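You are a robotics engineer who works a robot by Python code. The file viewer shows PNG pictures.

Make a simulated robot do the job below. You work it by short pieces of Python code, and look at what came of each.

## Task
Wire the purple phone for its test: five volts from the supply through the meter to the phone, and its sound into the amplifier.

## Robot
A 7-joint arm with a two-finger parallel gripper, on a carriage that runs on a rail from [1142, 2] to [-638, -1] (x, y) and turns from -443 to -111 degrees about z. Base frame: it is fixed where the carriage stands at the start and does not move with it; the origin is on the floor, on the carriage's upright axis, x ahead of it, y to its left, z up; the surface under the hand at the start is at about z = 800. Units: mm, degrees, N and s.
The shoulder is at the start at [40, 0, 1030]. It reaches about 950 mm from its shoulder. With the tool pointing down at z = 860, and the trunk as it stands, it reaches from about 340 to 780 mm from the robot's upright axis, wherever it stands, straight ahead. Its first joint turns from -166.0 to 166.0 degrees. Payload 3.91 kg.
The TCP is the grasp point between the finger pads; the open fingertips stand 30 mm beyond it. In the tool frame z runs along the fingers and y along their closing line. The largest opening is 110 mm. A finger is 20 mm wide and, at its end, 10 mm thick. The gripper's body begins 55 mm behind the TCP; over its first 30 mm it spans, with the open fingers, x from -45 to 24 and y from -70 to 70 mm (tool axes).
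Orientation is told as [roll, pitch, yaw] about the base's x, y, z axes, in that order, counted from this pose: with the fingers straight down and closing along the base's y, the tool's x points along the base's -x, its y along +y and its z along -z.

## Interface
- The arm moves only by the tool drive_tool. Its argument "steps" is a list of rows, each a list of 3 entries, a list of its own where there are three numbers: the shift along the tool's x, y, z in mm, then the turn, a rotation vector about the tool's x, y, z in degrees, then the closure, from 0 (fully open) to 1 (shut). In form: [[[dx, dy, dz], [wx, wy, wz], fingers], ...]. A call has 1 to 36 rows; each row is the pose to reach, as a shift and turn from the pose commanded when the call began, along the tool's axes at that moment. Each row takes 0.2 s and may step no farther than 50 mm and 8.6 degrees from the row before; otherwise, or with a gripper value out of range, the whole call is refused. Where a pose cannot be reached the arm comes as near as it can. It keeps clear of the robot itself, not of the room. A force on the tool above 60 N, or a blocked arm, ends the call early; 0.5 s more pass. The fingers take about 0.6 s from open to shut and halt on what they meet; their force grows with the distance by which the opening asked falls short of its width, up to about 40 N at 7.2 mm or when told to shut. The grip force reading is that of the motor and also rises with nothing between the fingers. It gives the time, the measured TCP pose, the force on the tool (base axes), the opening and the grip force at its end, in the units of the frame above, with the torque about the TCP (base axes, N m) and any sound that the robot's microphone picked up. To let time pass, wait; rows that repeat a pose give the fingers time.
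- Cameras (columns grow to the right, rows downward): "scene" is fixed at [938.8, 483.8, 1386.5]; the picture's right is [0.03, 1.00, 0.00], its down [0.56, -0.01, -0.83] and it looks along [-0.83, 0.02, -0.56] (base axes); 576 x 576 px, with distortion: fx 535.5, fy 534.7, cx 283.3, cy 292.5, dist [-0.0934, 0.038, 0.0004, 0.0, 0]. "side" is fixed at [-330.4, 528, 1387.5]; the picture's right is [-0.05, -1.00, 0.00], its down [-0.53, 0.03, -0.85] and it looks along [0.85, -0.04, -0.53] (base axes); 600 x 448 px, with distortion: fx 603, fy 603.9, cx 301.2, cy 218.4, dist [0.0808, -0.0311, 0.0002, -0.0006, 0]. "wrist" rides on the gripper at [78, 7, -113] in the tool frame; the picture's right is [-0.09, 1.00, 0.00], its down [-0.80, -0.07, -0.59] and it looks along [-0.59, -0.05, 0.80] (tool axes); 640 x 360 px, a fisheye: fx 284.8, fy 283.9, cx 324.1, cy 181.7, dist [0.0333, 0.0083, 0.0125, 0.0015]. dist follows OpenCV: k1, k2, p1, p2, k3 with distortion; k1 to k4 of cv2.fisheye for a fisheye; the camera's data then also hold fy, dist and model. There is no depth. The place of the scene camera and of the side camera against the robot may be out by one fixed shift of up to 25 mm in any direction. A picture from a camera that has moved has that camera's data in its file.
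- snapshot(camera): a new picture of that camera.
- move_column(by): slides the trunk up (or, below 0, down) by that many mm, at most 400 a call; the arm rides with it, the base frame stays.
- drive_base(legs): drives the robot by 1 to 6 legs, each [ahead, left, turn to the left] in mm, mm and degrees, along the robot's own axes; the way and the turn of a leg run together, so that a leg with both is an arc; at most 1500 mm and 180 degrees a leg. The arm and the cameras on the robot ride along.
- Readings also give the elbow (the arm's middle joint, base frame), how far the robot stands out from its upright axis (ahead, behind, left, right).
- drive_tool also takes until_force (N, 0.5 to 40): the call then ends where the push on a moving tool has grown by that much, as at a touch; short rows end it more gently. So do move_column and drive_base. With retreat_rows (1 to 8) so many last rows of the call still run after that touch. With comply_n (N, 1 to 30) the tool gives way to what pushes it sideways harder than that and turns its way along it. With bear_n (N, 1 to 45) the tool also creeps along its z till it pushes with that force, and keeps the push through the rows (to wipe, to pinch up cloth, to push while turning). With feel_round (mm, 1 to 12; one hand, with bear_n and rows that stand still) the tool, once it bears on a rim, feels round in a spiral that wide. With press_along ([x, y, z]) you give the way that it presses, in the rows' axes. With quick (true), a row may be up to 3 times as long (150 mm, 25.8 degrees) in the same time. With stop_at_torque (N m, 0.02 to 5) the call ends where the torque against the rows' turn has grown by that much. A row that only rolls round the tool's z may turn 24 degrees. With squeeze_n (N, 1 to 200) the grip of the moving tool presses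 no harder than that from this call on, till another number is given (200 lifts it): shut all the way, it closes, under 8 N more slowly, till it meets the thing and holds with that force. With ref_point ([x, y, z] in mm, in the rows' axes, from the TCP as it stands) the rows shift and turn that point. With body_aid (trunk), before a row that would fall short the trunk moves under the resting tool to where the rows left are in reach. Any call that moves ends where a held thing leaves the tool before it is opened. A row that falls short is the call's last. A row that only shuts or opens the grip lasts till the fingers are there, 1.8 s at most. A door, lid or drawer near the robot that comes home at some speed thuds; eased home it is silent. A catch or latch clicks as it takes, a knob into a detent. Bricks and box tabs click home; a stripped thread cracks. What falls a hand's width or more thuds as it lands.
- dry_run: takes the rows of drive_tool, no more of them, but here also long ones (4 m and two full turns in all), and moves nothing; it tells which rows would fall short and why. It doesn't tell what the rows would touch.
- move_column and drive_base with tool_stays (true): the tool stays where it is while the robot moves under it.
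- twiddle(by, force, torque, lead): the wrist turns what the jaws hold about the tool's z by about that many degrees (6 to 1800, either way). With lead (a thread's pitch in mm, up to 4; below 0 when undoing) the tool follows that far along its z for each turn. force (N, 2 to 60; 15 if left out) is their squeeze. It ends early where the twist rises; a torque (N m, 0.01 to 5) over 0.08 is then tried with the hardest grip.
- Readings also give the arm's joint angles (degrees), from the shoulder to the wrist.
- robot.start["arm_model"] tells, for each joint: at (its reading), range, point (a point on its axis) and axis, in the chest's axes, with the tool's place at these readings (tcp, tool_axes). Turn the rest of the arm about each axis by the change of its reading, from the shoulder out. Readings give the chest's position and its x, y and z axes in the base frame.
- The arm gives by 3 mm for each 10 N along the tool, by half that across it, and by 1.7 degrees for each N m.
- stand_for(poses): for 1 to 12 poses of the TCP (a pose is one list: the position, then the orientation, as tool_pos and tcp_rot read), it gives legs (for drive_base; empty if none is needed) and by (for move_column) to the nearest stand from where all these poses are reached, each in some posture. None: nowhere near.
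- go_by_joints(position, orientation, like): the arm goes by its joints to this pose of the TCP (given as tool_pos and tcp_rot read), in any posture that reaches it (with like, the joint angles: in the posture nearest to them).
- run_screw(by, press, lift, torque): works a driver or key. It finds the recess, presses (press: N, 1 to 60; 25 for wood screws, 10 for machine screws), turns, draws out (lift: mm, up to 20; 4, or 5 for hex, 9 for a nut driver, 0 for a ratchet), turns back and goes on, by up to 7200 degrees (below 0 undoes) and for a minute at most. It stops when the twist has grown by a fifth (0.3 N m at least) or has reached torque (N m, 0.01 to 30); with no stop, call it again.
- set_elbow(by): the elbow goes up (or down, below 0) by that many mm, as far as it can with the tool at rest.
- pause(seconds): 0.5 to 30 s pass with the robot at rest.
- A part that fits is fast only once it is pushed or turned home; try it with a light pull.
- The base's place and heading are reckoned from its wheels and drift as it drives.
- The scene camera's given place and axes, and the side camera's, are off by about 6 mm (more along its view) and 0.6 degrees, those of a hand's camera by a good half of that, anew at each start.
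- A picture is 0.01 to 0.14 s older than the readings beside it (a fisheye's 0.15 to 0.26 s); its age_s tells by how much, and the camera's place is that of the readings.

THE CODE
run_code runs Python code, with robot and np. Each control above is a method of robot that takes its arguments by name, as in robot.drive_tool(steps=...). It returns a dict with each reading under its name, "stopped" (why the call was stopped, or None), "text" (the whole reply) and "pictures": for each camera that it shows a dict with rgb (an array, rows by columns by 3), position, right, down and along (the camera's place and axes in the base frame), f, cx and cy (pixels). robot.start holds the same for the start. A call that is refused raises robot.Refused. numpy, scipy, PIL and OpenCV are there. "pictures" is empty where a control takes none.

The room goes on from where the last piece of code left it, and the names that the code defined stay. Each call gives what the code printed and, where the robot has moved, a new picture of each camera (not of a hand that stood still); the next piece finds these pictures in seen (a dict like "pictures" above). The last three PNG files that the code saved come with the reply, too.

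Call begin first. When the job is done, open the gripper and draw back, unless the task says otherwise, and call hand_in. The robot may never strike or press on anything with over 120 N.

Request:
begin()

```text
The code runs in /workdir/runs/start0.
t: 0.0
tool_pos: [475.2, 282.1, 1123.9]
tcp_rot: [0.0, 0.0, 0.1]
force: [0.2, 0.3, 0.2]
moment: [0.01, -0.01, -0.01]
opening: 109.8
finger_force: 0.0
joint angles: [-23.7, 19.5, 12.2, 84.3, -4.2, 76.7, 36.3]
elbow: [187.0, 73.7, 1375.3]
trunk travel left (down, up): [-475.0, 115.0]
robot x, y, heading: [1.6, 0.1, -0.2]
stands out: [1352.0, 848.0, 352.0, 209.0]
chest position: [0.3, 0.5, 1028.8]
chest axes: [[1.0, 0.0, 0.0], [0.0, 1.0, 0.0], [0.0, 0.0, 1.0]]
at 0 s; pictures: scene, wrist, side
```

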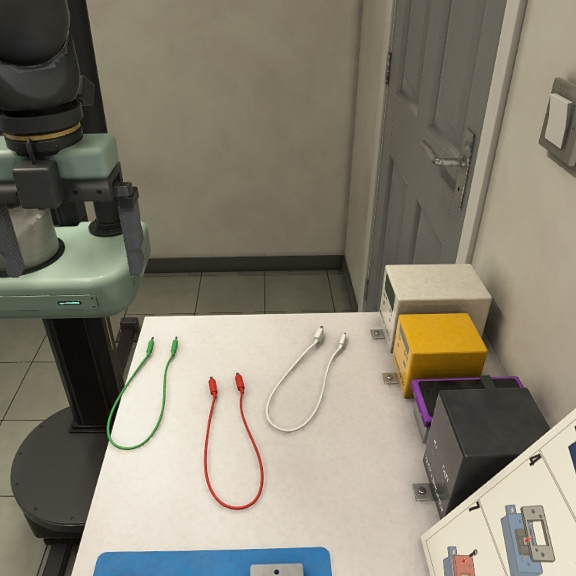

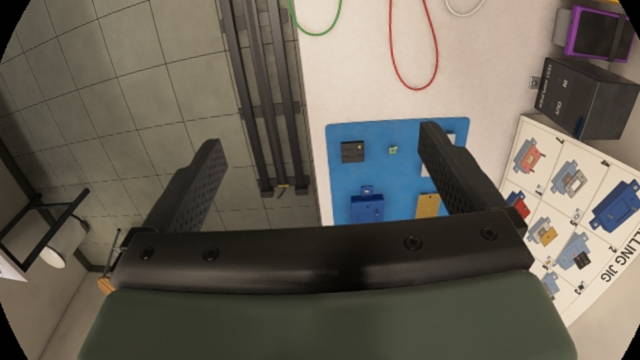

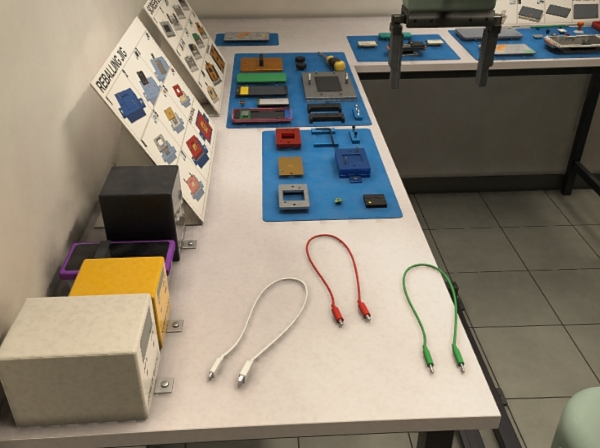

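```python
import cv2, json
from PIL import Image
for k,v in robot.start.items():
    if k!='pictures': print(k, v)
for k,p in robot.start['pictures'].items():
    print(k, {a:(b if a!='rgb' else b.shape) for a,b in p.items()})
def crop(p,box,s,name):
    im=p['rgb'] if isinstance(p,dict) else p
    x0,y0,x1,y1=box
    c=cv2.resize(np.ascontiguousarray(im[y0:y1,x0:x1]),None,fx=s,fy=s,interpolation=cv2.INTER_CUBIC)
    Image.fromarray(c).save(name)
P=robot.start['pictures']
crop(P['scene'],(340,240,576,540),4,'a.png')
crop(P['scene'],(90,300,380,530),4,'b.png')
crop(P['side'],(0,150,500,448),2.5,'c.png')
```

```text
stopped None
text t: 0.0
tool_pos: [475.2, 282.1, 1123.9]
tcp_rot: [0.0, 0.0, 0.1]
force: [0.2, 0.3, 0.2]
moment: [0.01, -0.01, -0.01]
opening: 109.8
finger_force: 0.0
joint angles: [-23.7, 19.5, 12.2, 84.3, -4.2, 76.7, 36.3]
elbow: [187.0, 73.7, 1375.3]
trunk travel left (down, up): [-475.0, 115.0]
robot x, y, heading: [1.6, 0.1, -0.2]
stands out: [1352.0, 848.0, 352.0, 209.0]
chest position: [0.3, 0.5, 1028.8]
chest axes: [[1.0, 0.0, 0.0], [0.0, 1.0, 0.0], [0.0, 0.0, 1.0]]
t 0.0
tool_pos [475.2, 282.1, 1123.9]
tcp_rot [0.0, 0.0, 0.1]
force [0.2, 0.3, 0.2]
moment [0.01, -0.01, -0.01]
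opening 109.8
finger_force 0.0
joint angles [-23.7, 19.5, 12.2, 84.3, -4.2, 76.7, 36.3]
elbow [187.0, 73.7, 1375.3]
trunk travel left (down, up) [-475.0, 115.0]
robot x, y, heading [1.6, 0.1, -0.2]
stands out [1352.0, 848.0, 352.0, 209.0]
chest position [0.3, 0.5, 1028.8]
chest axes [[1.0, 0.0, 0.0], [0.0, 1.0, 0.0], [0.0, 0.0, 1.0]]
arm_model {'at': [-23.73, 19.46, 12.25, 84.3, -4.17, 76.69, 36.27], 'range': [[-164.0, 164.0], [-84.0, 118.0], [-147.0, 147.0], [2.0, 147.0], [-164.0, 164.0], [-115.0, 115.0], [-172.0, 172.0]], 'point': [[40.0, 0.0, -160.0], [40.0, 0.0, 0.0], [74.8, 15.3, 107.5], [184.5, 72.3, 346.0], [283.5, 141.5, 356.2], [475.6, 282.4, 299.8], [475.6, 282.4, 229.8]], 'axis': [[0.0, 0.0, -1.0], [-0.4025, 0.9154, 0.0], [0.3049, 0.1341, 0.9429], [-0.5764, 0.8141, 0.0707], [0.7847, 0.5756, -0.2303], [-0.5915, 0.8063, 0.0], [0.0, 0.0, -1.0]], 'slides': [False, False, False, False, False, False, False], 'tcp': [475.6, 282.4, 94.8], 'tool_axes': [[-1.0, 0.0001, 0.0], [0.0001, 1.0, 0.0], [0.0, 0.0, -1.0]]}
scene {'position': array([ 938.8,  483.8, 1386.5]), 'right': array([0.0265, 0.9996, 0.    ]), 'down': array([ 0.5594, -0.0148, -0.8288]), 'along': array([-0.8285,  0.022 , -0.5596]), 'f': 535.5, 'cx': 283.3, 'cy': 292.5, 'fy': 534.7, 'dist': array([-0.0934,  0.038 ,  0.0004,  0.    ,  0.    ]), 'model': 'radial', 'age_s': 0.111, 'rgb': (576, 576, 3)}
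wrist {'position': array([ 397.9,  289.8, 1238.6]), 'right': array([8.860e-02, 9.961e-01, 7.000e-04]), 'down': array([ 0.8007, -0.0717,  0.5949]), 'along': array([ 0.5926, -0.0522, -0.8038]), 'f': 284.8, 'cx': 324.1, 'cy': 181.7, 'fy': 283.9, 'dist': array([0.0333, 0.0083, 0.0125, 0.0015]), 'model': 'fisheye', 'age_s': 0.239, 'rgb': (360, 640, 3)}
side {'position': array([-330.4,  528. , 1387.5]), 'right': array([-0.0508, -0.9987,  0.    ]), 'down': array([-0.5251,  0.0267, -0.8506]), 'along': array([ 0.8495, -0.0432, -0.5258]), 'f': 603.0, 'cx': 301.2, 'cy': 218.4, 'fy': 603.9, 'dist': array([ 0.0808, -0.0311,  0.0002, -0.0006,  0.    ]), 'model': 'radial', 'age_s': 0.095, 'rgb': (448, 600, 3)}
at 0 s; pictures: a.png, b.png, c.png
```

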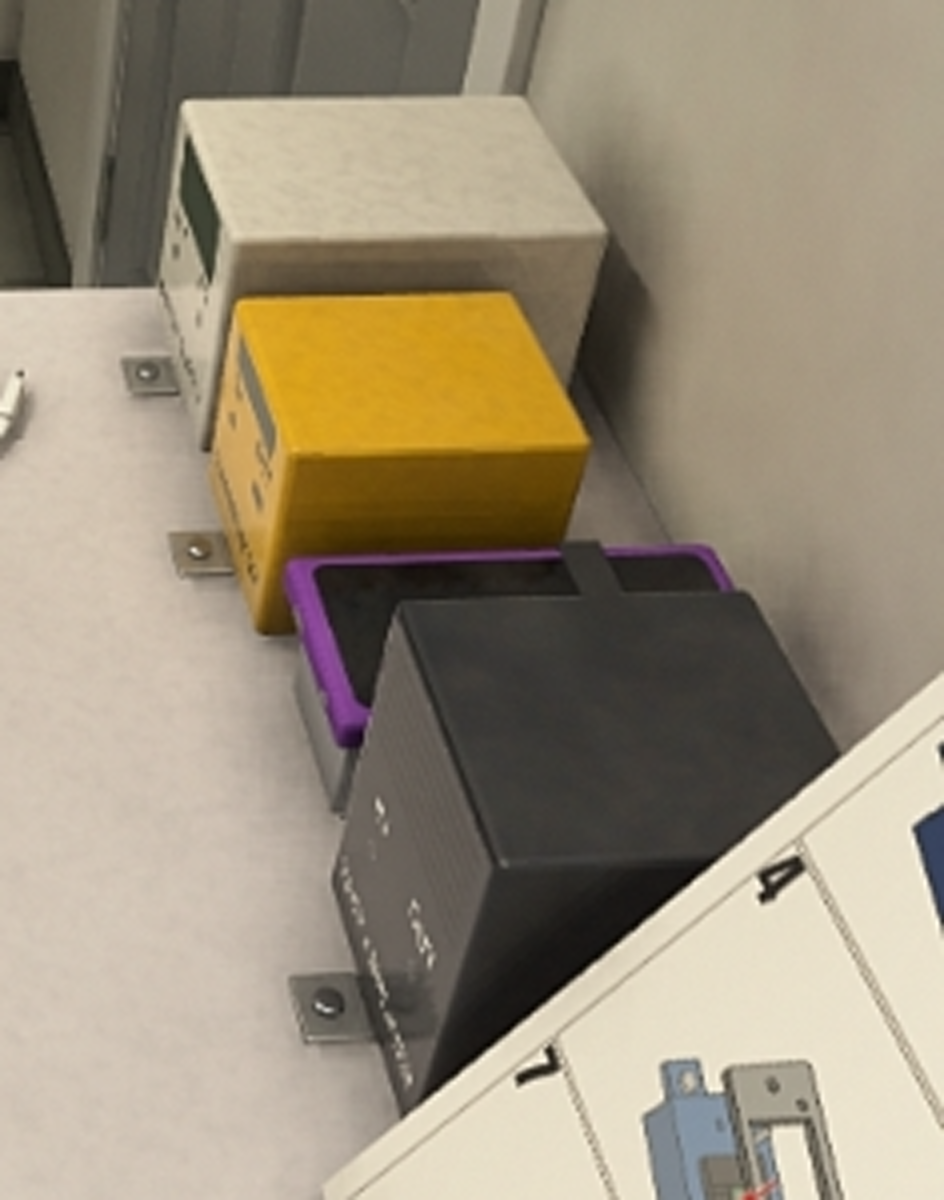

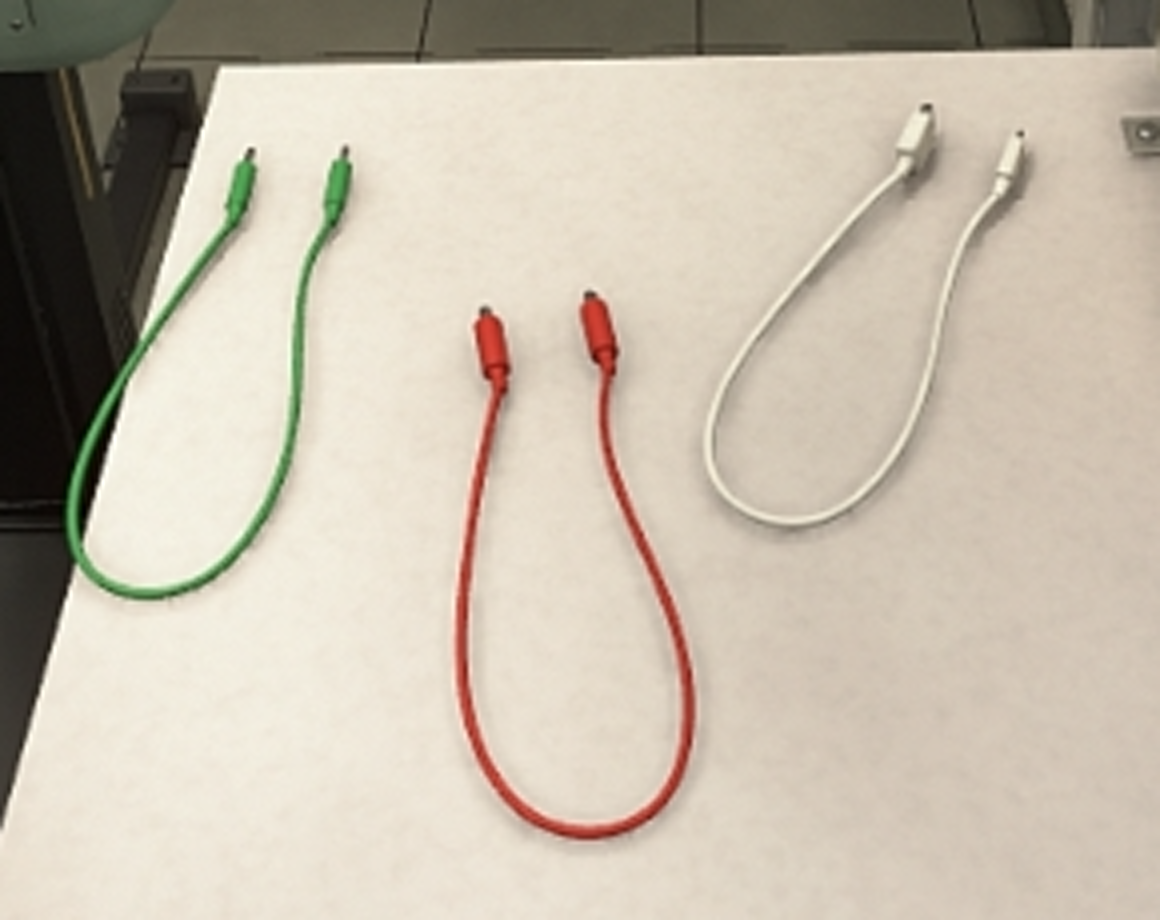

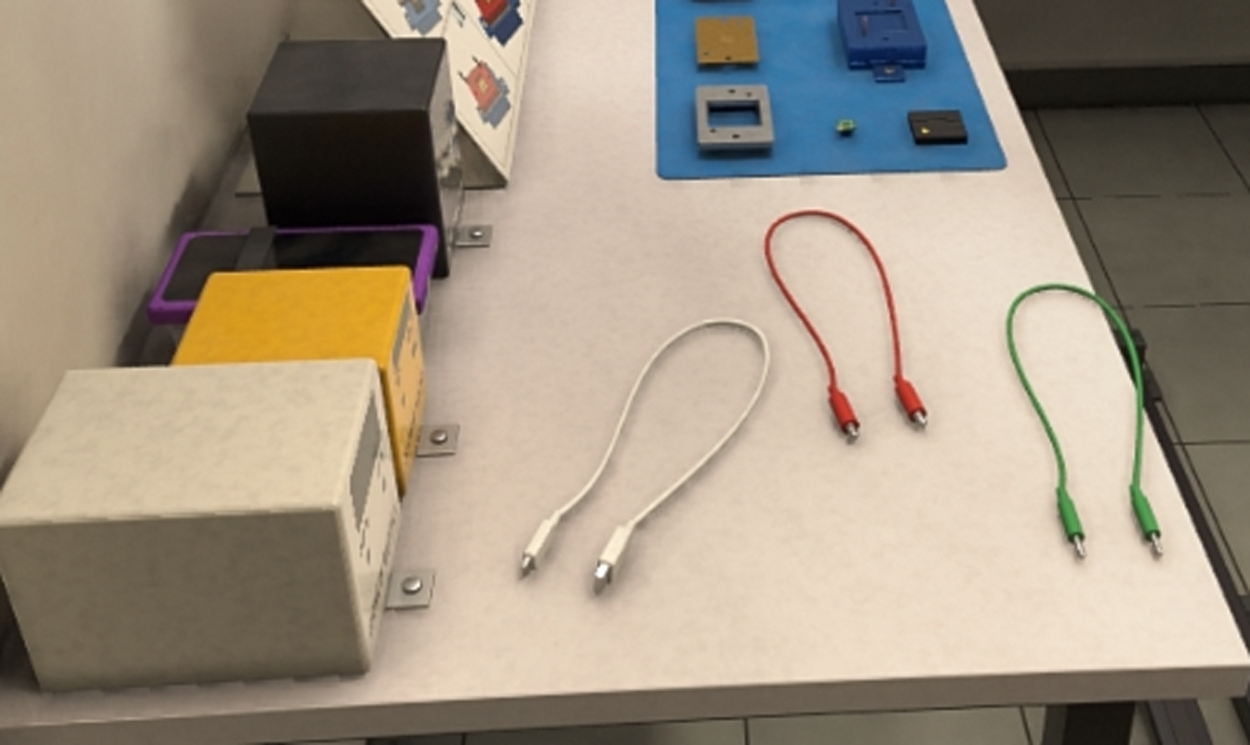

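```python
from scipy.spatial.transform import Rotation as Rot
from scipy.optimize import least_squares
np.set_printoptions(precision=2,suppress=True,linewidth=160)
R0=np.diag([-1.,1,-1])
def rpy2R(r): return Rot.from_euler('xyz',r,degrees=True).as_matrix()@R0
def R2rpy(R): return Rot.from_matrix(R@R0.T).as_euler('xyz',degrees=True)
def camM(p): return np.array([p['right'],p['down'],p['along']])
def K_(p): return np.array([[p['f'],0,p['cx']],[0,p['fy'],p['cy']],[0,0,1]])
def ray(p,uv):
    uv=np.array(uv,float).reshape(-1,1,2)
    if p['model']=='fisheye': n=cv2.fisheye.undistortPoints(uv,K_(p),np.array(p['dist'],float))
    else: n=cv2.undistortPoints(uv,K_(p),np.array(p['dist'],float))
    n=n.reshape(-1,2); d=np.c_[n,np.ones(len(n))]@camM(p)
    d/=np.linalg.norm(d,axis=1)[:,None]
    return d[0] if len(d)==1 else d
def proj(p,X):
    X=np.array(X,float).reshape(-1,3); c=(X-p['position'])@camM(p).T
    if p['model']=='fisheye':
        r=np.hypot(c[:,0],c[:,1]); th=np.arctan2(r,c[:,2]); k=p['dist']
        td=th*(1+k[0]*th**2+k[1]*th**4+k[2]*th**6+k[3]*th**8)
        s=td/np.maximum(r,1e-9)
        uv=np.c_[p['f']*c[:,0]*s+p['cx'],p['fy']*c[:,1]*s+p['cy']]
    else:
        uv=cv2.projectPoints(c,np.zeros(3),np.zeros(3),K_(p),np.array(p['dist'],float))[0].reshape(-1,2)
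    return uv[0] if len(uv)==1 else uv
def onplane(p,uv,val,ax=2):
    d=ray(p,uv); o=p['position']
    if d.ndim==1: return o+d*(val-o[ax])/d[ax]
    return o+d*((val-o[ax])/d[:,ax])[:,None]
def tri(obs):
    A=np.zeros((3,3));b=np.zeros(3)
    for p,uv in obs:
        d=ray(p,uv);M=np.eye(3)-np.outer(d,d);A+=M;b+=M@p['position']
    X=np.linalg.solve(A,b)
    return X,np.array([np.linalg.norm(proj(p,X)-uv) for p,uv in obs])
sc,sd=P['scene'],P['side']
for n,a,b in [('g1',(150,347),(459,356)),('g2',(174,346),(428,357)),('r1',(213,386),(364,310)),('r2',(239,382),(337,313)),('wA',(319,334),(245,369)),('wC',(343,340),(216,366)),('scr sup',(377,333),(165,384)),('scr met',(390,378),(175,325)),('scr amp',(422,491),(190,243)),('sup top FL',(386,265),(135,353)),('sup top FR',(397,300),(150,294)),('amp topFR',(464,456),(178,166)),('met topFL',(400,315),(155,293))]:
    print(n,*tri([(sc,a),(sd,b)]))
```

```text
g1 [247.41 284.37 811.41] [3.32 4.18]
g2 [246.35 325.24 812.15] [3.66 4.61]
r1 [342.52 397.34 812.44] [3.3  3.42]
r2 [335.81 437.13 813.89] [3.49 3.67]
wA [227.02 567.22 819.79] [2.3  3.05]
wC [238.7  605.99 815.32] [1.67 2.19]
scr sup [215.93 668.   811.15] [1.52 2.12]
scr met [326.87 670.11 808.92] [1.81 2.03]
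scr amp [534.21 671.79 808.31] [1.9  1.41]
sup top FL [162.51 681.46 916.34] [1.04 1.66]
sup top FR [264.49 681.09 914.85] [2.01 2.57]
amp topFR [579.97 685.55 932.19] [1.07 0.69]
met topFL [285.07 681.64 900.48] [0.92 1.12]
at 0 s; pictures: none, as the robot has not moved
```

```python
S={'last':robot.start,'g':0.0}
def upd(r):
    S['last']=r; return r
def pose():
    r=S['last']; return np.array(r['tool_pos'],float),rpy2R(r['tcp_rot'])
def show(r=None):
    r=r or S['last']
    print('t',r['t'],'pos',r['tool_pos'],'rot',r['tcp_rot'],'F',r['force'],'M',r['moment'],'open',r['opening'],'ff',r['finger_force'],'stop',r['stopped'])
    for l in r['text'].split('\n'):
        if l.split(':')[0] not in ('t','tool_pos','tcp_rot','force','moment','opening','finger_force','joint angles','elbow','trunk travel left (down, up)','robot x, y, heading','stands out','chest position','chest axes'): print('   >',l)
def mkrows(way,g=None,mm=35,deg=7,start=None):
    p0,Rs=start or pose(); g=S['g'] if g is None else g
    rows=[];pa,Ra=p0,Rs
    for pb,Rb in way:
        pb=np.array(pb,float); rv=Rot.from_matrix(Ra.T@Rb).as_rotvec()
        n=int(max(1,np.ceil(np.linalg.norm(pb-pa)/mm),np.ceil(np.degrees(np.linalg.norm(rv))/deg)))
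        for i in range(1,n+1):
            p=pa+(pb-pa)*i/n; R=Ra@Rot.from_rotvec(rv*i/n).as_matrix()
            rows.append([[float(x) for x in Rs.T@(p-p0)],[float(x) for x in Rot.from_matrix(Rs.T@R).as_rotvec(degrees=True)],float(g)])
        pa,Ra=pb,Rb
    return rows
def move(p,R=None,g=None,mm=35,deg=7,quiet=False,**kw):
    if R is None: R=pose()[1]
    if g is not None: S['g']=g
    while True:
        rows=mkrows([(p,R)],mm=mm,deg=deg)
        r=upd(robot.drive_tool(steps=rows[:36],**kw))
        if len(rows)<=36 or r['stopped']: break
    if not quiet or r['stopped']: show()
    return r
def dry(p,R):
    r=robot.dry_run(steps=mkrows([(p,R)],mm=60,deg=12)); print(r['text'])
def snap(c='wrist'):
    return robot.snapshot(camera=c)['pictures'][c]
dry([330,480,1000],rpy2R([0,-30,90]))
move([330,480,1000],rpy2R([0,-30,90]))
print(S['last']['text']); print(S['last']['pictures'].keys())
```

```text
every row is in reach
t 3.3 pos [330.7, 480.1, 1001.2] rot [0.0, -30.1, 89.8] F [0.5, -0.3, 1.0] M [-0.05, -0.02, 0.0] open 109.8 ff 0.1 stop None
   > joints allow a turn about the tool's z of: [250.0, -190.0]
t: 3.3
tool_pos: [330.7, 480.1, 1001.2]
tcp_rot: [0.0, -30.1, 89.8]
force: [0.5, -0.3, 1.0]
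moment: [-0.05, -0.02, 0.0]
opening: 109.8
finger_force: 0.1
joint angles: [-19.6, 25.9, 41.1, 107.3, 1.2, 27.6, -36.9]
elbow: [210.7, 89.8, 1359.5]
joints allow a turn about the tool's z of: [250.0, -190.0]
trunk travel left (down, up): [-475.0, 115.0]
robot x, y, heading: [1.6, 0.1, -0.2]
stands out: [1352.0, 848.0, 504.0, 209.0]
chest position: [0.1, 0.5, 1028.8]
chest axes: [[1.0, 0.0, 0.0002], [0.0, 1.0, 0.0], [-0.0002, 0.0, 1.0]]
dict_keys([])
at 3 s; pictures: scene, wrist, side
```

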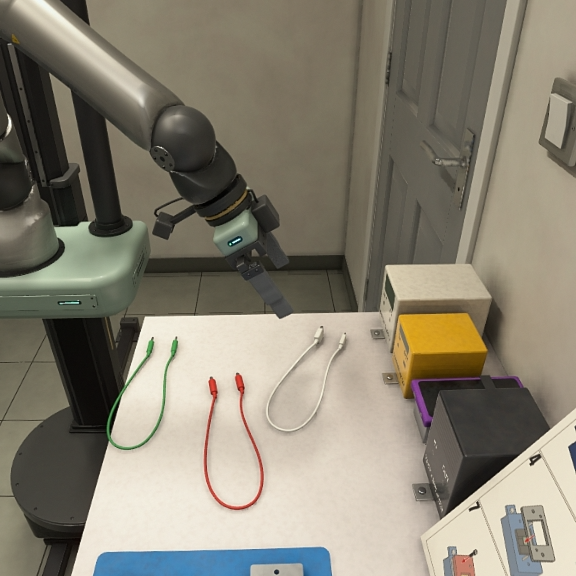

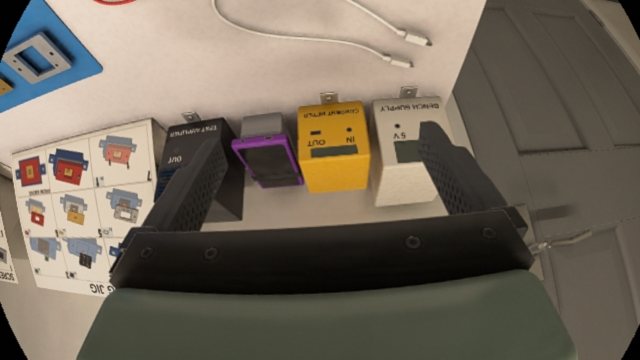

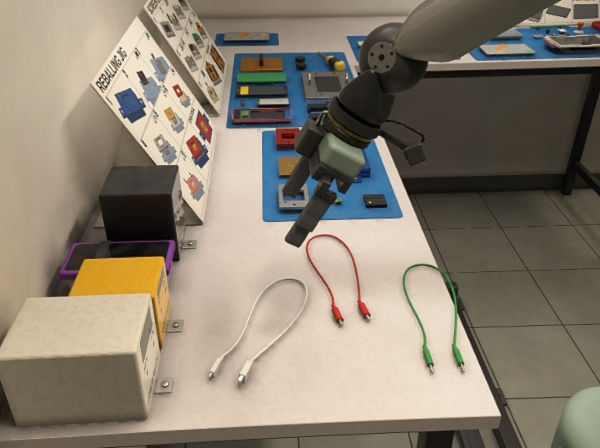

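```python
V={}
V['v0']=seen['wrist']
def view(p,box=None,s=3,name='a.png',flip=True):
    im=p['rgb']
    if box is None: box=(0,0,im.shape[1],im.shape[0])
    x0,y0,x1,y1=box
    c=cv2.resize(np.ascontiguousarray(im[y0:y1,x0:x1]),None,fx=s,fy=s,interpolation=cv2.INTER_CUBIC)
    if flip: c=np.ascontiguousarray(c[::-1,::-1])
    Image.fromarray(c).save(name)
move([300,570,900],rpy2R([0,-35,90]))
robot.pause(seconds=0.5)
V['v1']=snap()
view(V['v1'],(120,0,540,240),3,'a.png')
move([470,570,900],rpy2R([0,-35,90]))
robot.pause(seconds=0.5)
V['v2']=snap()
view(V['v2'],(120,0,540,240),3,'b.png')
```

```text
t 4.6 pos [299.8, 571.5, 898.8] rot [0.3, -34.9, 90.0] F [0.2, 0.7, -0.7] M [0.03, -0.01, -0.02] open 109.8 ff 0.1 stop None
   > joints allow a turn about the tool's z of: [260.0, -200.0]
t 6.5 pos [470.4, 567.8, 902.2] rot [-0.2, -34.8, 90.1] F [0.4, -0.1, -0.3] M [-0.02, -0.06, -0.02] open 109.8 ff 0.0 stop None
   > joints allow a turn about the tool's z of: [260.0, -160.0]
at 7 s; pictures: scene, wrist, side, a.png, b.png
```

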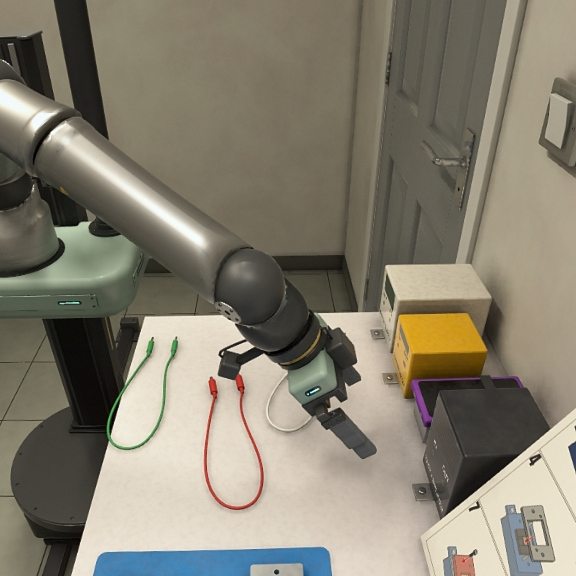

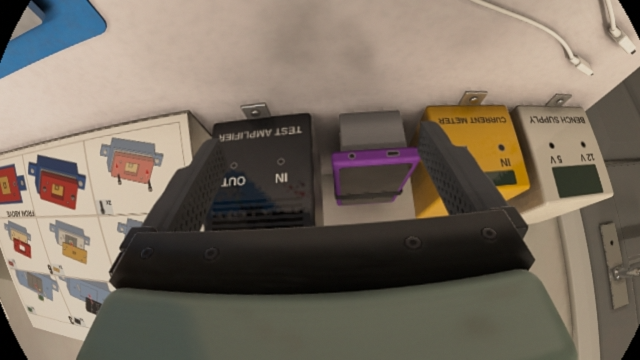

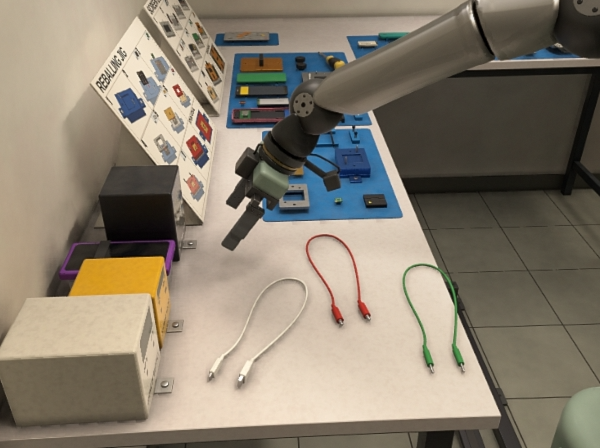

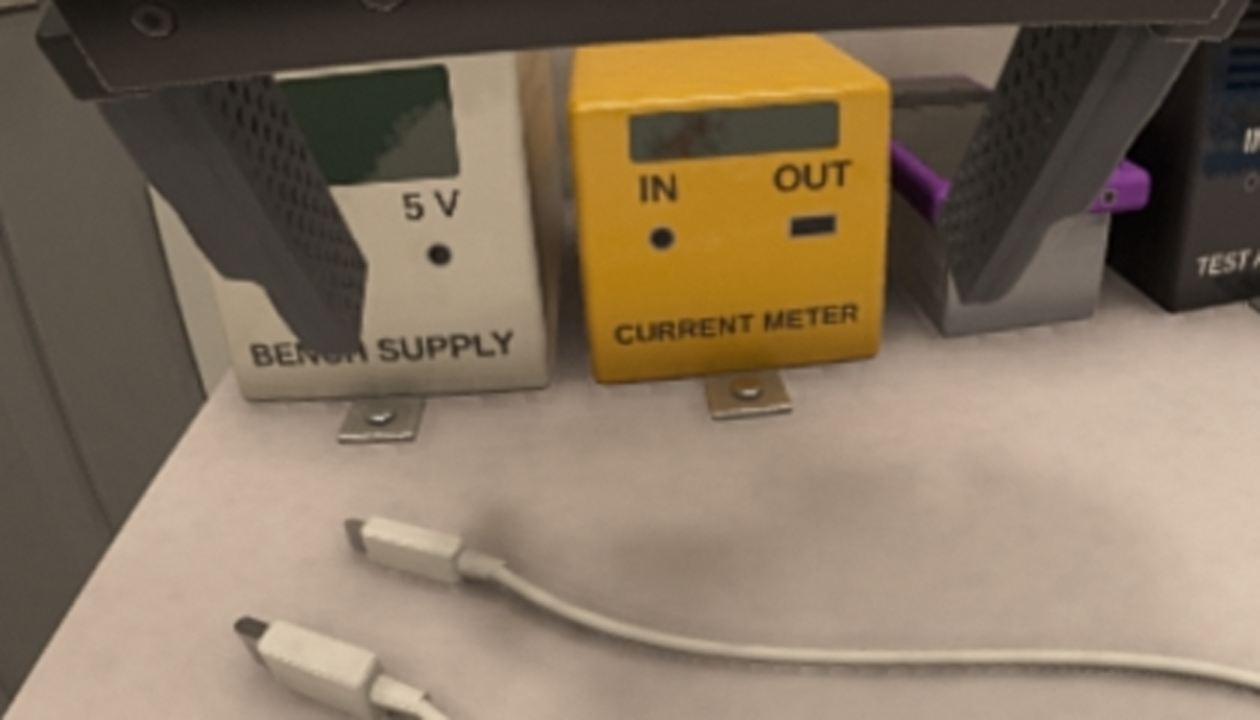

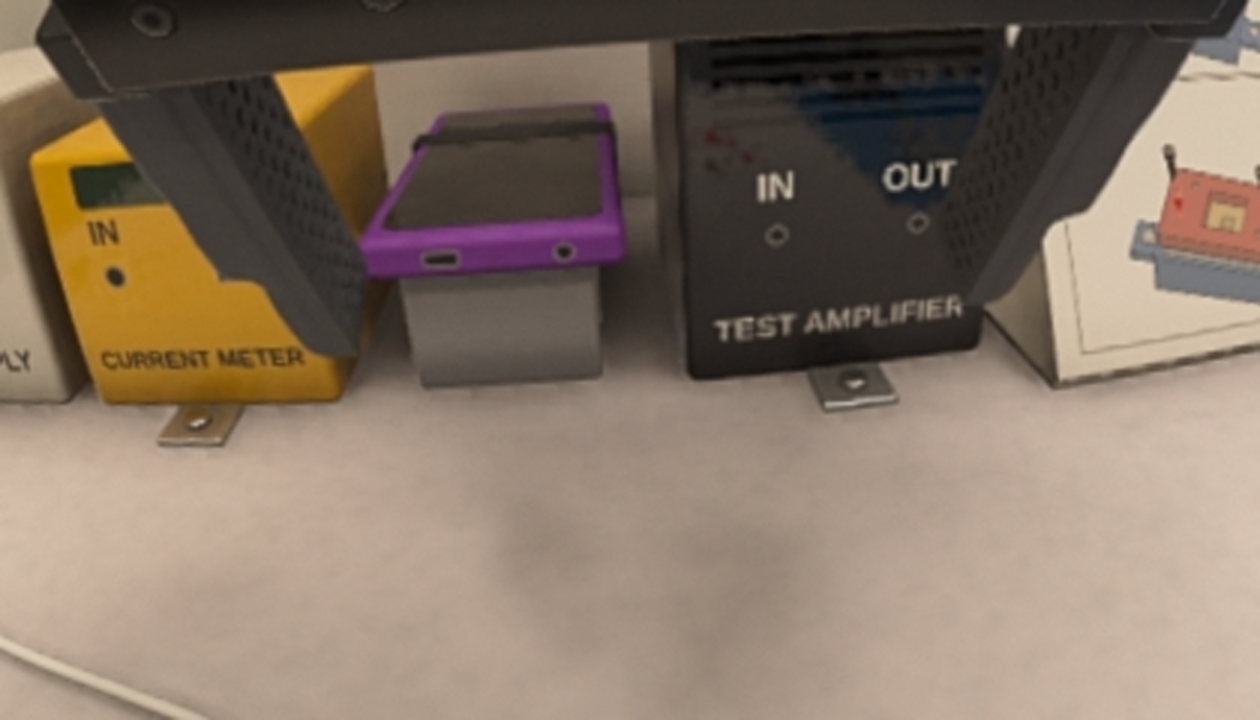

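```python
def snap(c='wrist'):
    r=robot.snapshot(camera=c); p=dict(r['pictures'][c])
    p['tp'],p['tR']=pose(); p['keys']=list(r.keys())
    return p
def look(name,w=0.5):
    upd(robot.pause(seconds=w)); V[name]=snap(); return V[name]
def camtool(p): return p['tR'].T@(p['position']-p['tp']), camM(p)@p['tR']
p=look('v2b'); print(p['keys'],camtool(p)); show()
move([430,635,880],rpy2R([0,-40,90])); p=look('v3'); print(camtool(p)); show()
view(p,(200,40,460,200),5,'a.png')
move([330,635,880],rpy2R([0,-40,90])); p=look('v4'); print(camtool(p)); show()
view(p,(200,40,460,200),5,'b.png')
move([220,635,880],rpy2R([0,-40,90])); p=look('v5'); print(camtool(p)); show()
view(p,(200,0,460,200),5,'c.png')
```

```text
['stopped', 'text', 'taken', 'pictures'] (array([  76.24,    5.58, -113.07]), array([[-0.09,  1.  ,  0.  ],
       [-0.8 , -0.07, -0.59],
       [-0.59, -0.05,  0.8 ]]))
t 7.5 pos [470.2, 568.0, 902.1] rot [-0.2, -34.9, 89.9] F [0.1, 0.3, -0.5] M [0.03, -0.03, -0.01] open 109.8 ff 0.1 stop None
   > mean force: [0.05, 0.3, -0.06]
t 8.5 pos [429.2, 635.3, 880.4] rot [-0.3, -39.9, 90.4] F [-0.2, -0.5, -0.4] M [0.0, -0.02, -0.01] open 109.8 ff 0.1 stop None
   > joints allow a turn about the tool's z of: [260.0, -170.0]
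(array([  78.18,    5.36, -112.76]), array([[-0.09,  1.  ,  0.  ],
       [-0.8 , -0.07, -0.59],
       [-0.59, -0.05,  0.8 ]]))
t 9.0 pos [429.5, 635.1, 880.5] rot [-0.3, -40.0, 90.5] F [-0.8, -0.2, -0.2] M [0.0, -0.02, 0.0] open 109.8 ff 0.1 stop None
   > mean force: [-0.13, -0.15, -0.12]
t 10.0 pos [329.3, 635.6, 878.8] rot [0.2, -40.0, 89.6] F [0.5, -1.4, 0.0] M [-0.02, 0.0, 0.04] open 109.8 ff 0.0 stop None
   > joints allow a turn about the tool's z of: [260.0, -190.0]
(array([  77.48,    5.84, -114.37]), array([[-0.09,  1.  , -0.  ],
       [-0.8 , -0.07, -0.59],
       [-0.59, -0.05,  0.81]]))
t 10.5 pos [328.9, 635.9, 879.1] rot [0.3, -40.1, 89.5] F [0.5, 0.0, 0.1] M [0.01, 0.02, 0.01] open 109.8 ff 0.1 stop None
   > mean force: [0.09, 0.04, 0.47]
t 11.8 pos [220.5, 633.4, 879.7] rot [-0.1, -40.2, 90.3] F [-0.4, 1.0, -0.4] M [0.02, 0.0, 0.0] open 109.8 ff 0.1 stop None
   > joints allow a turn about the tool's z of: [270.0, -220.0]
(array([  78.71,    6.9 , -112.87]), array([[-0.09,  1.  ,  0.  ],
       [-0.8 , -0.07, -0.6 ],
       [-0.59, -0.05,  0.8 ]]))
t 12.3 pos [220.7, 633.4, 879.7] rot [-0.1, -40.2, 90.3] F [0.0, -0.6, -0.2] M [-0.01, -0.02, 0.0] open 109.8 ff 0.2 stop None
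   > mean force: [-0.01, -0.23, 0.3]
at 12 s; pictures: scene, wrist, side, a.png, b.png, c.png
```

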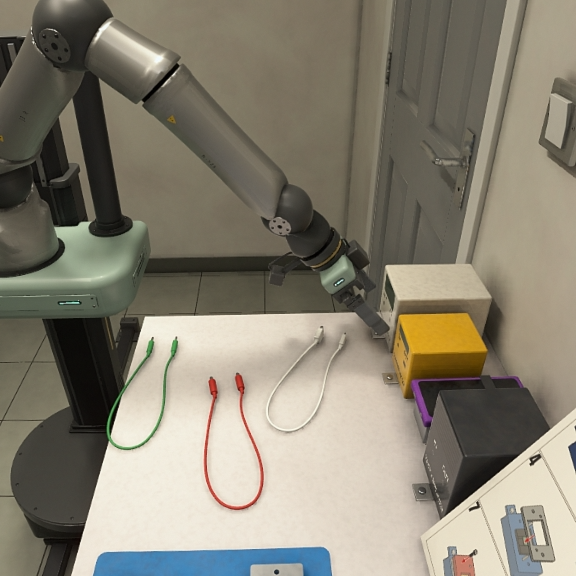

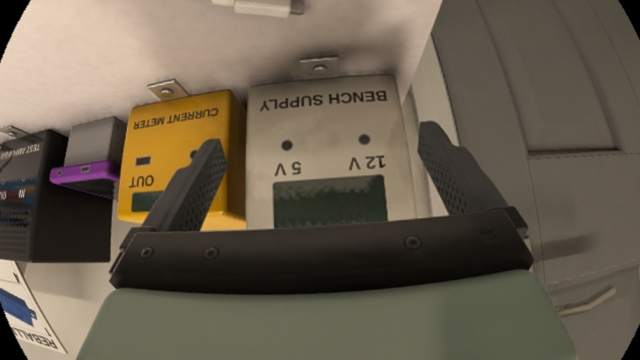

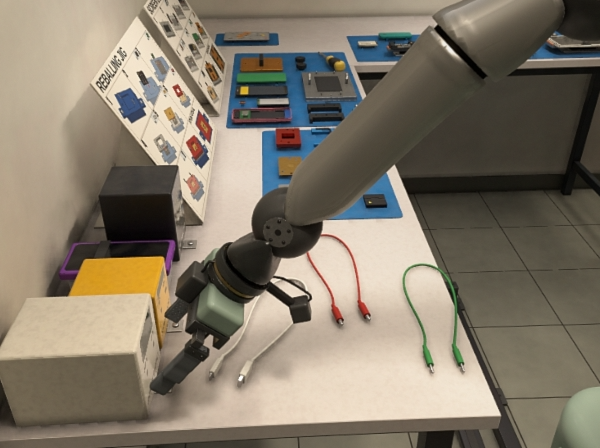

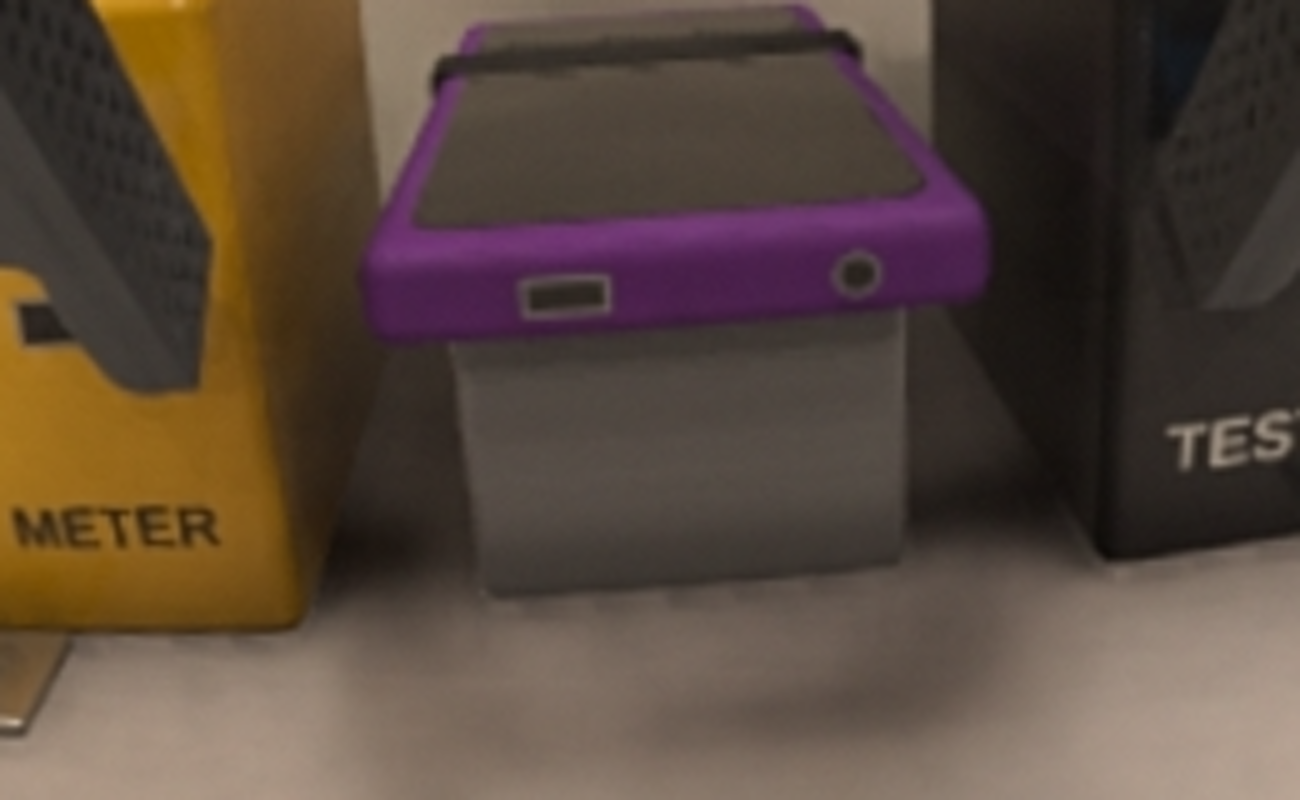

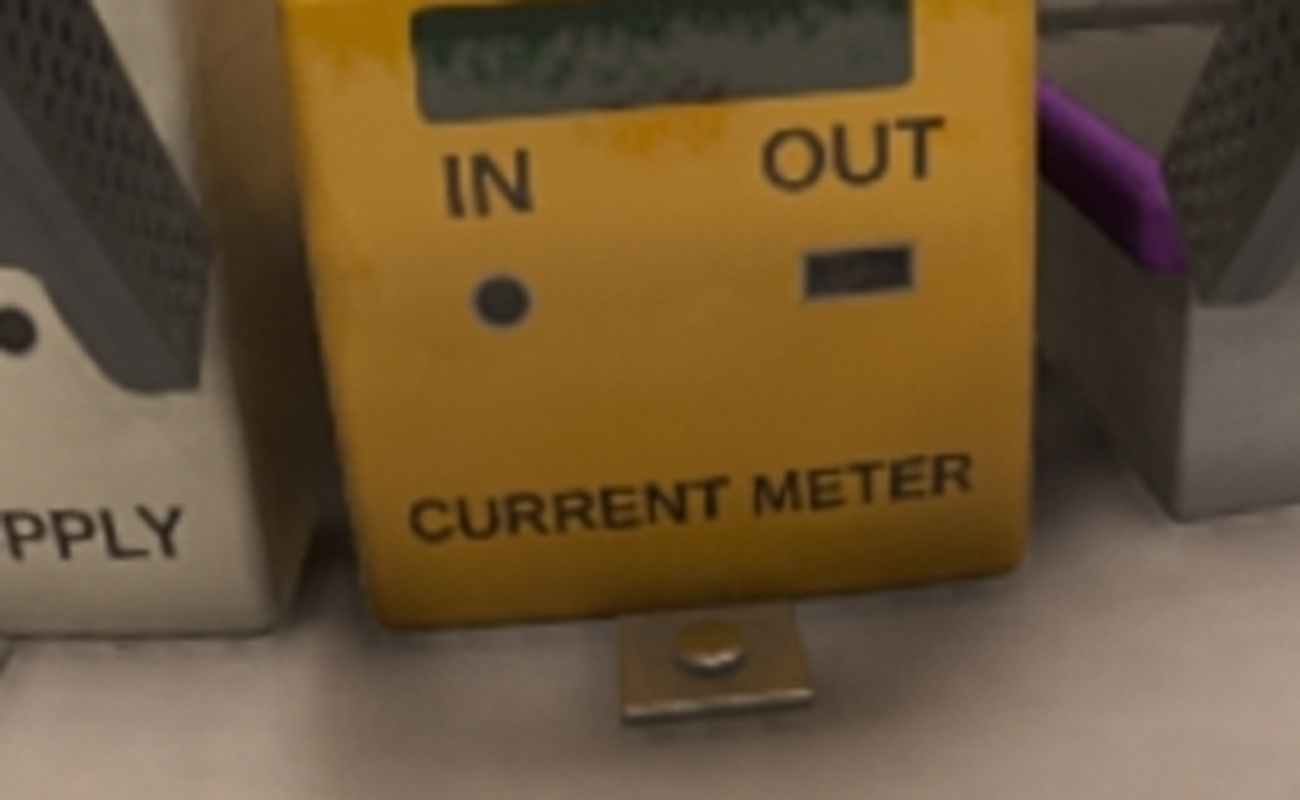

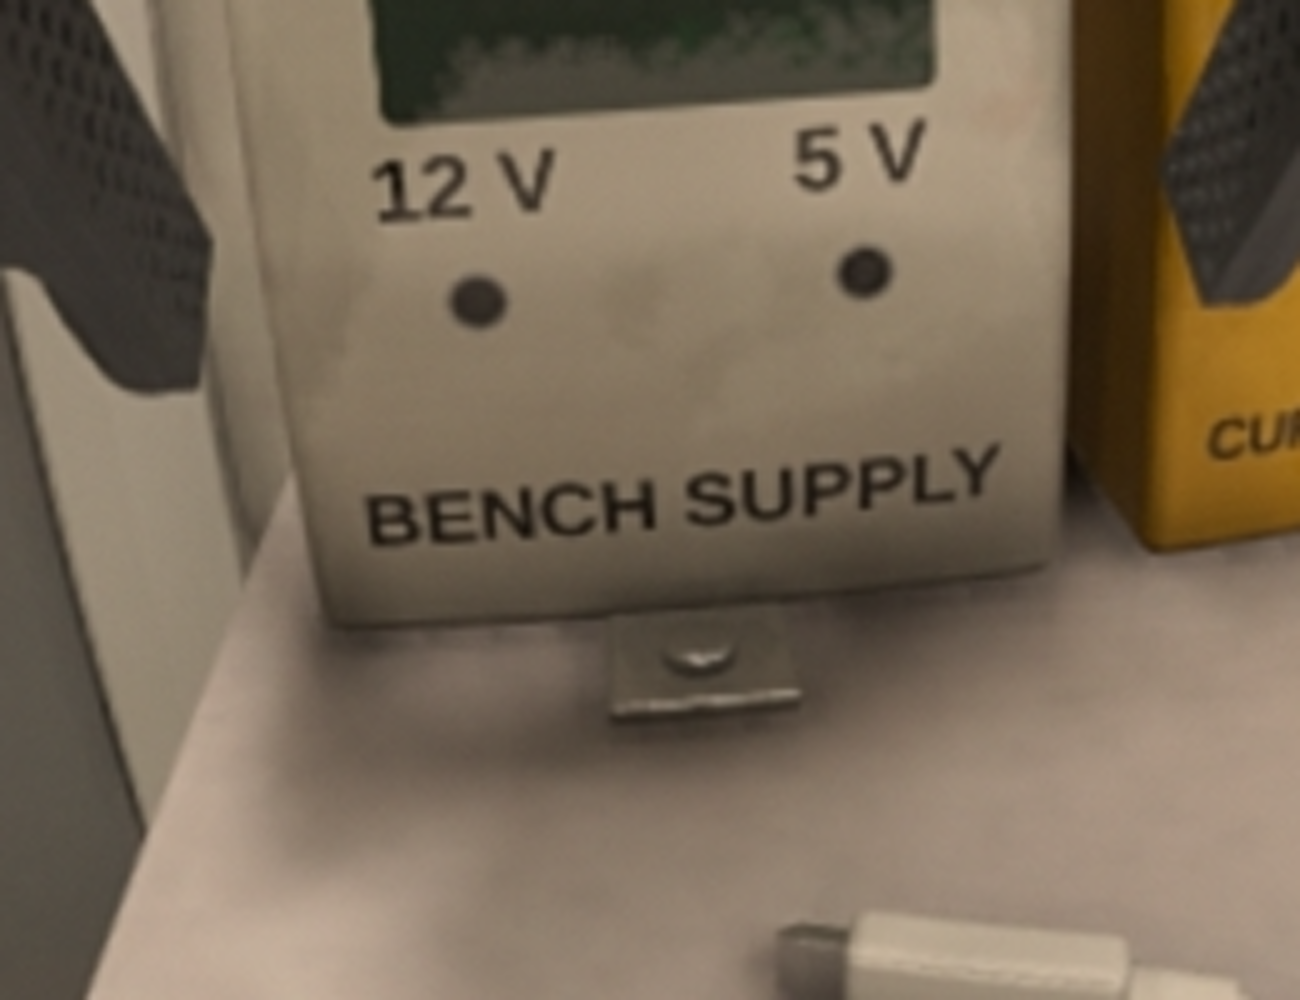

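```python
def unflip(box,s,xy):
    x0,y0,x1,y1=box
    return np.array([x1-xy[0]/s-0.5,y1-xy[1]/s-0.5])
b5=(200,40,460,200); b3=(120,0,540,240)
O={'v1':{'s5':unflip(b3,3,(440,255)),'mI':unflip(b3,3,(662,238)),'mO':unflip(b3,3,(813,226)),'pJ':unflip(b3,3,(1108,196))},
'v2':{'mI':unflip(b3,3,(115,277)),'pU':unflip(b3,3,(440,260)),'pJ':unflip(b3,3,(564,251)),'aI':unflip(b3,3,(777,235)),'aO':unflip(b3,3,(918,222))},
'v3':{'pU':unflip(b5,5,(566,296)),'pJ':unflip(b5,5,(857,273))},
'v4':{'mI':unflip(b5,5,(502,301)),'mO':unflip(b5,5,(858,272)),'s5':unflip(b5,5,(12,331))},
'v5':{'s12':unflip((200,0,460,200),5,(478,302)),'s5':unflip((200,0,460,200),5,(865,272)),'mO':np.array([143,160.5]),'pU':np.array([85,169])}}
SK={}
for k in ['s5','mI','mO','pU','pJ']:
    X,e=tri([(V[v],O[v][k]) for v in O if k in O[v]]); SK[k]=X; print(k,X,e)
yy=np.mean([SK[k][1] for k in SK])
SK['aI']=onplane(V['v2'],O['v2']['aI'],yy,1);SK['aO']=onplane(V['v2'],O['v2']['aO'],yy,1);SK['s12']=onplane(V['v5'],O['v5']['s12'],yy,1)
print(SK)
move([220,590,900],rpy2R([0,-40,90]),quiet=True)
move([290,560,900],rpy2R([0,-20,100]),quiet=True); p=look('v6')
move([270,590,880],rpy2R([0,-10,170]),quiet=True); p=look('v7'); show()
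view(p,(160,0,480,200),4,'a.png')
view(V['v6'],(160,0,480,200),4,'b.png')
```

```text
s5 [245.52 664.78 851.77] [1.32 1.34 1.55]
mI [309.32 666.21 852.05] [0.84 0.22 1.44]
mO [352.81 663.91 852.38] [0.93 1.2  1.27]
pU [417.77 664.24 852.5 ] [0.96 0.65 0.62]
pJ [453.64 665.87 852.6 ] [0.33 0.59 1.3 ]
{'s5': array([245.52, 664.78, 851.77]), 'mI': array([309.32, 666.21, 852.05]), 'mO': array([352.81, 663.91, 852.38]), 'pU': array([417.77, 664.24, 852.5 ]), 'pJ': array([453.64, 665.87, 852.6 ]), 'aI': array([515.07, 665.  , 853.52]), 'aO': array([558.89, 665.  , 853.92]), 's12': array([196.89, 665.  , 850.49])}
t 18.2 pos [269.4, 590.9, 881.0] rot [0.0, -10.3, 170.2] F [-0.5, 0.7, -0.6] M [0.01, 0.01, 0.02] open 109.8 ff 0.1 stop None
   > mean force: [-0.28, -0.46, -0.11]
at 18 s; pictures: scene, wrist, side, a.png, b.png
```

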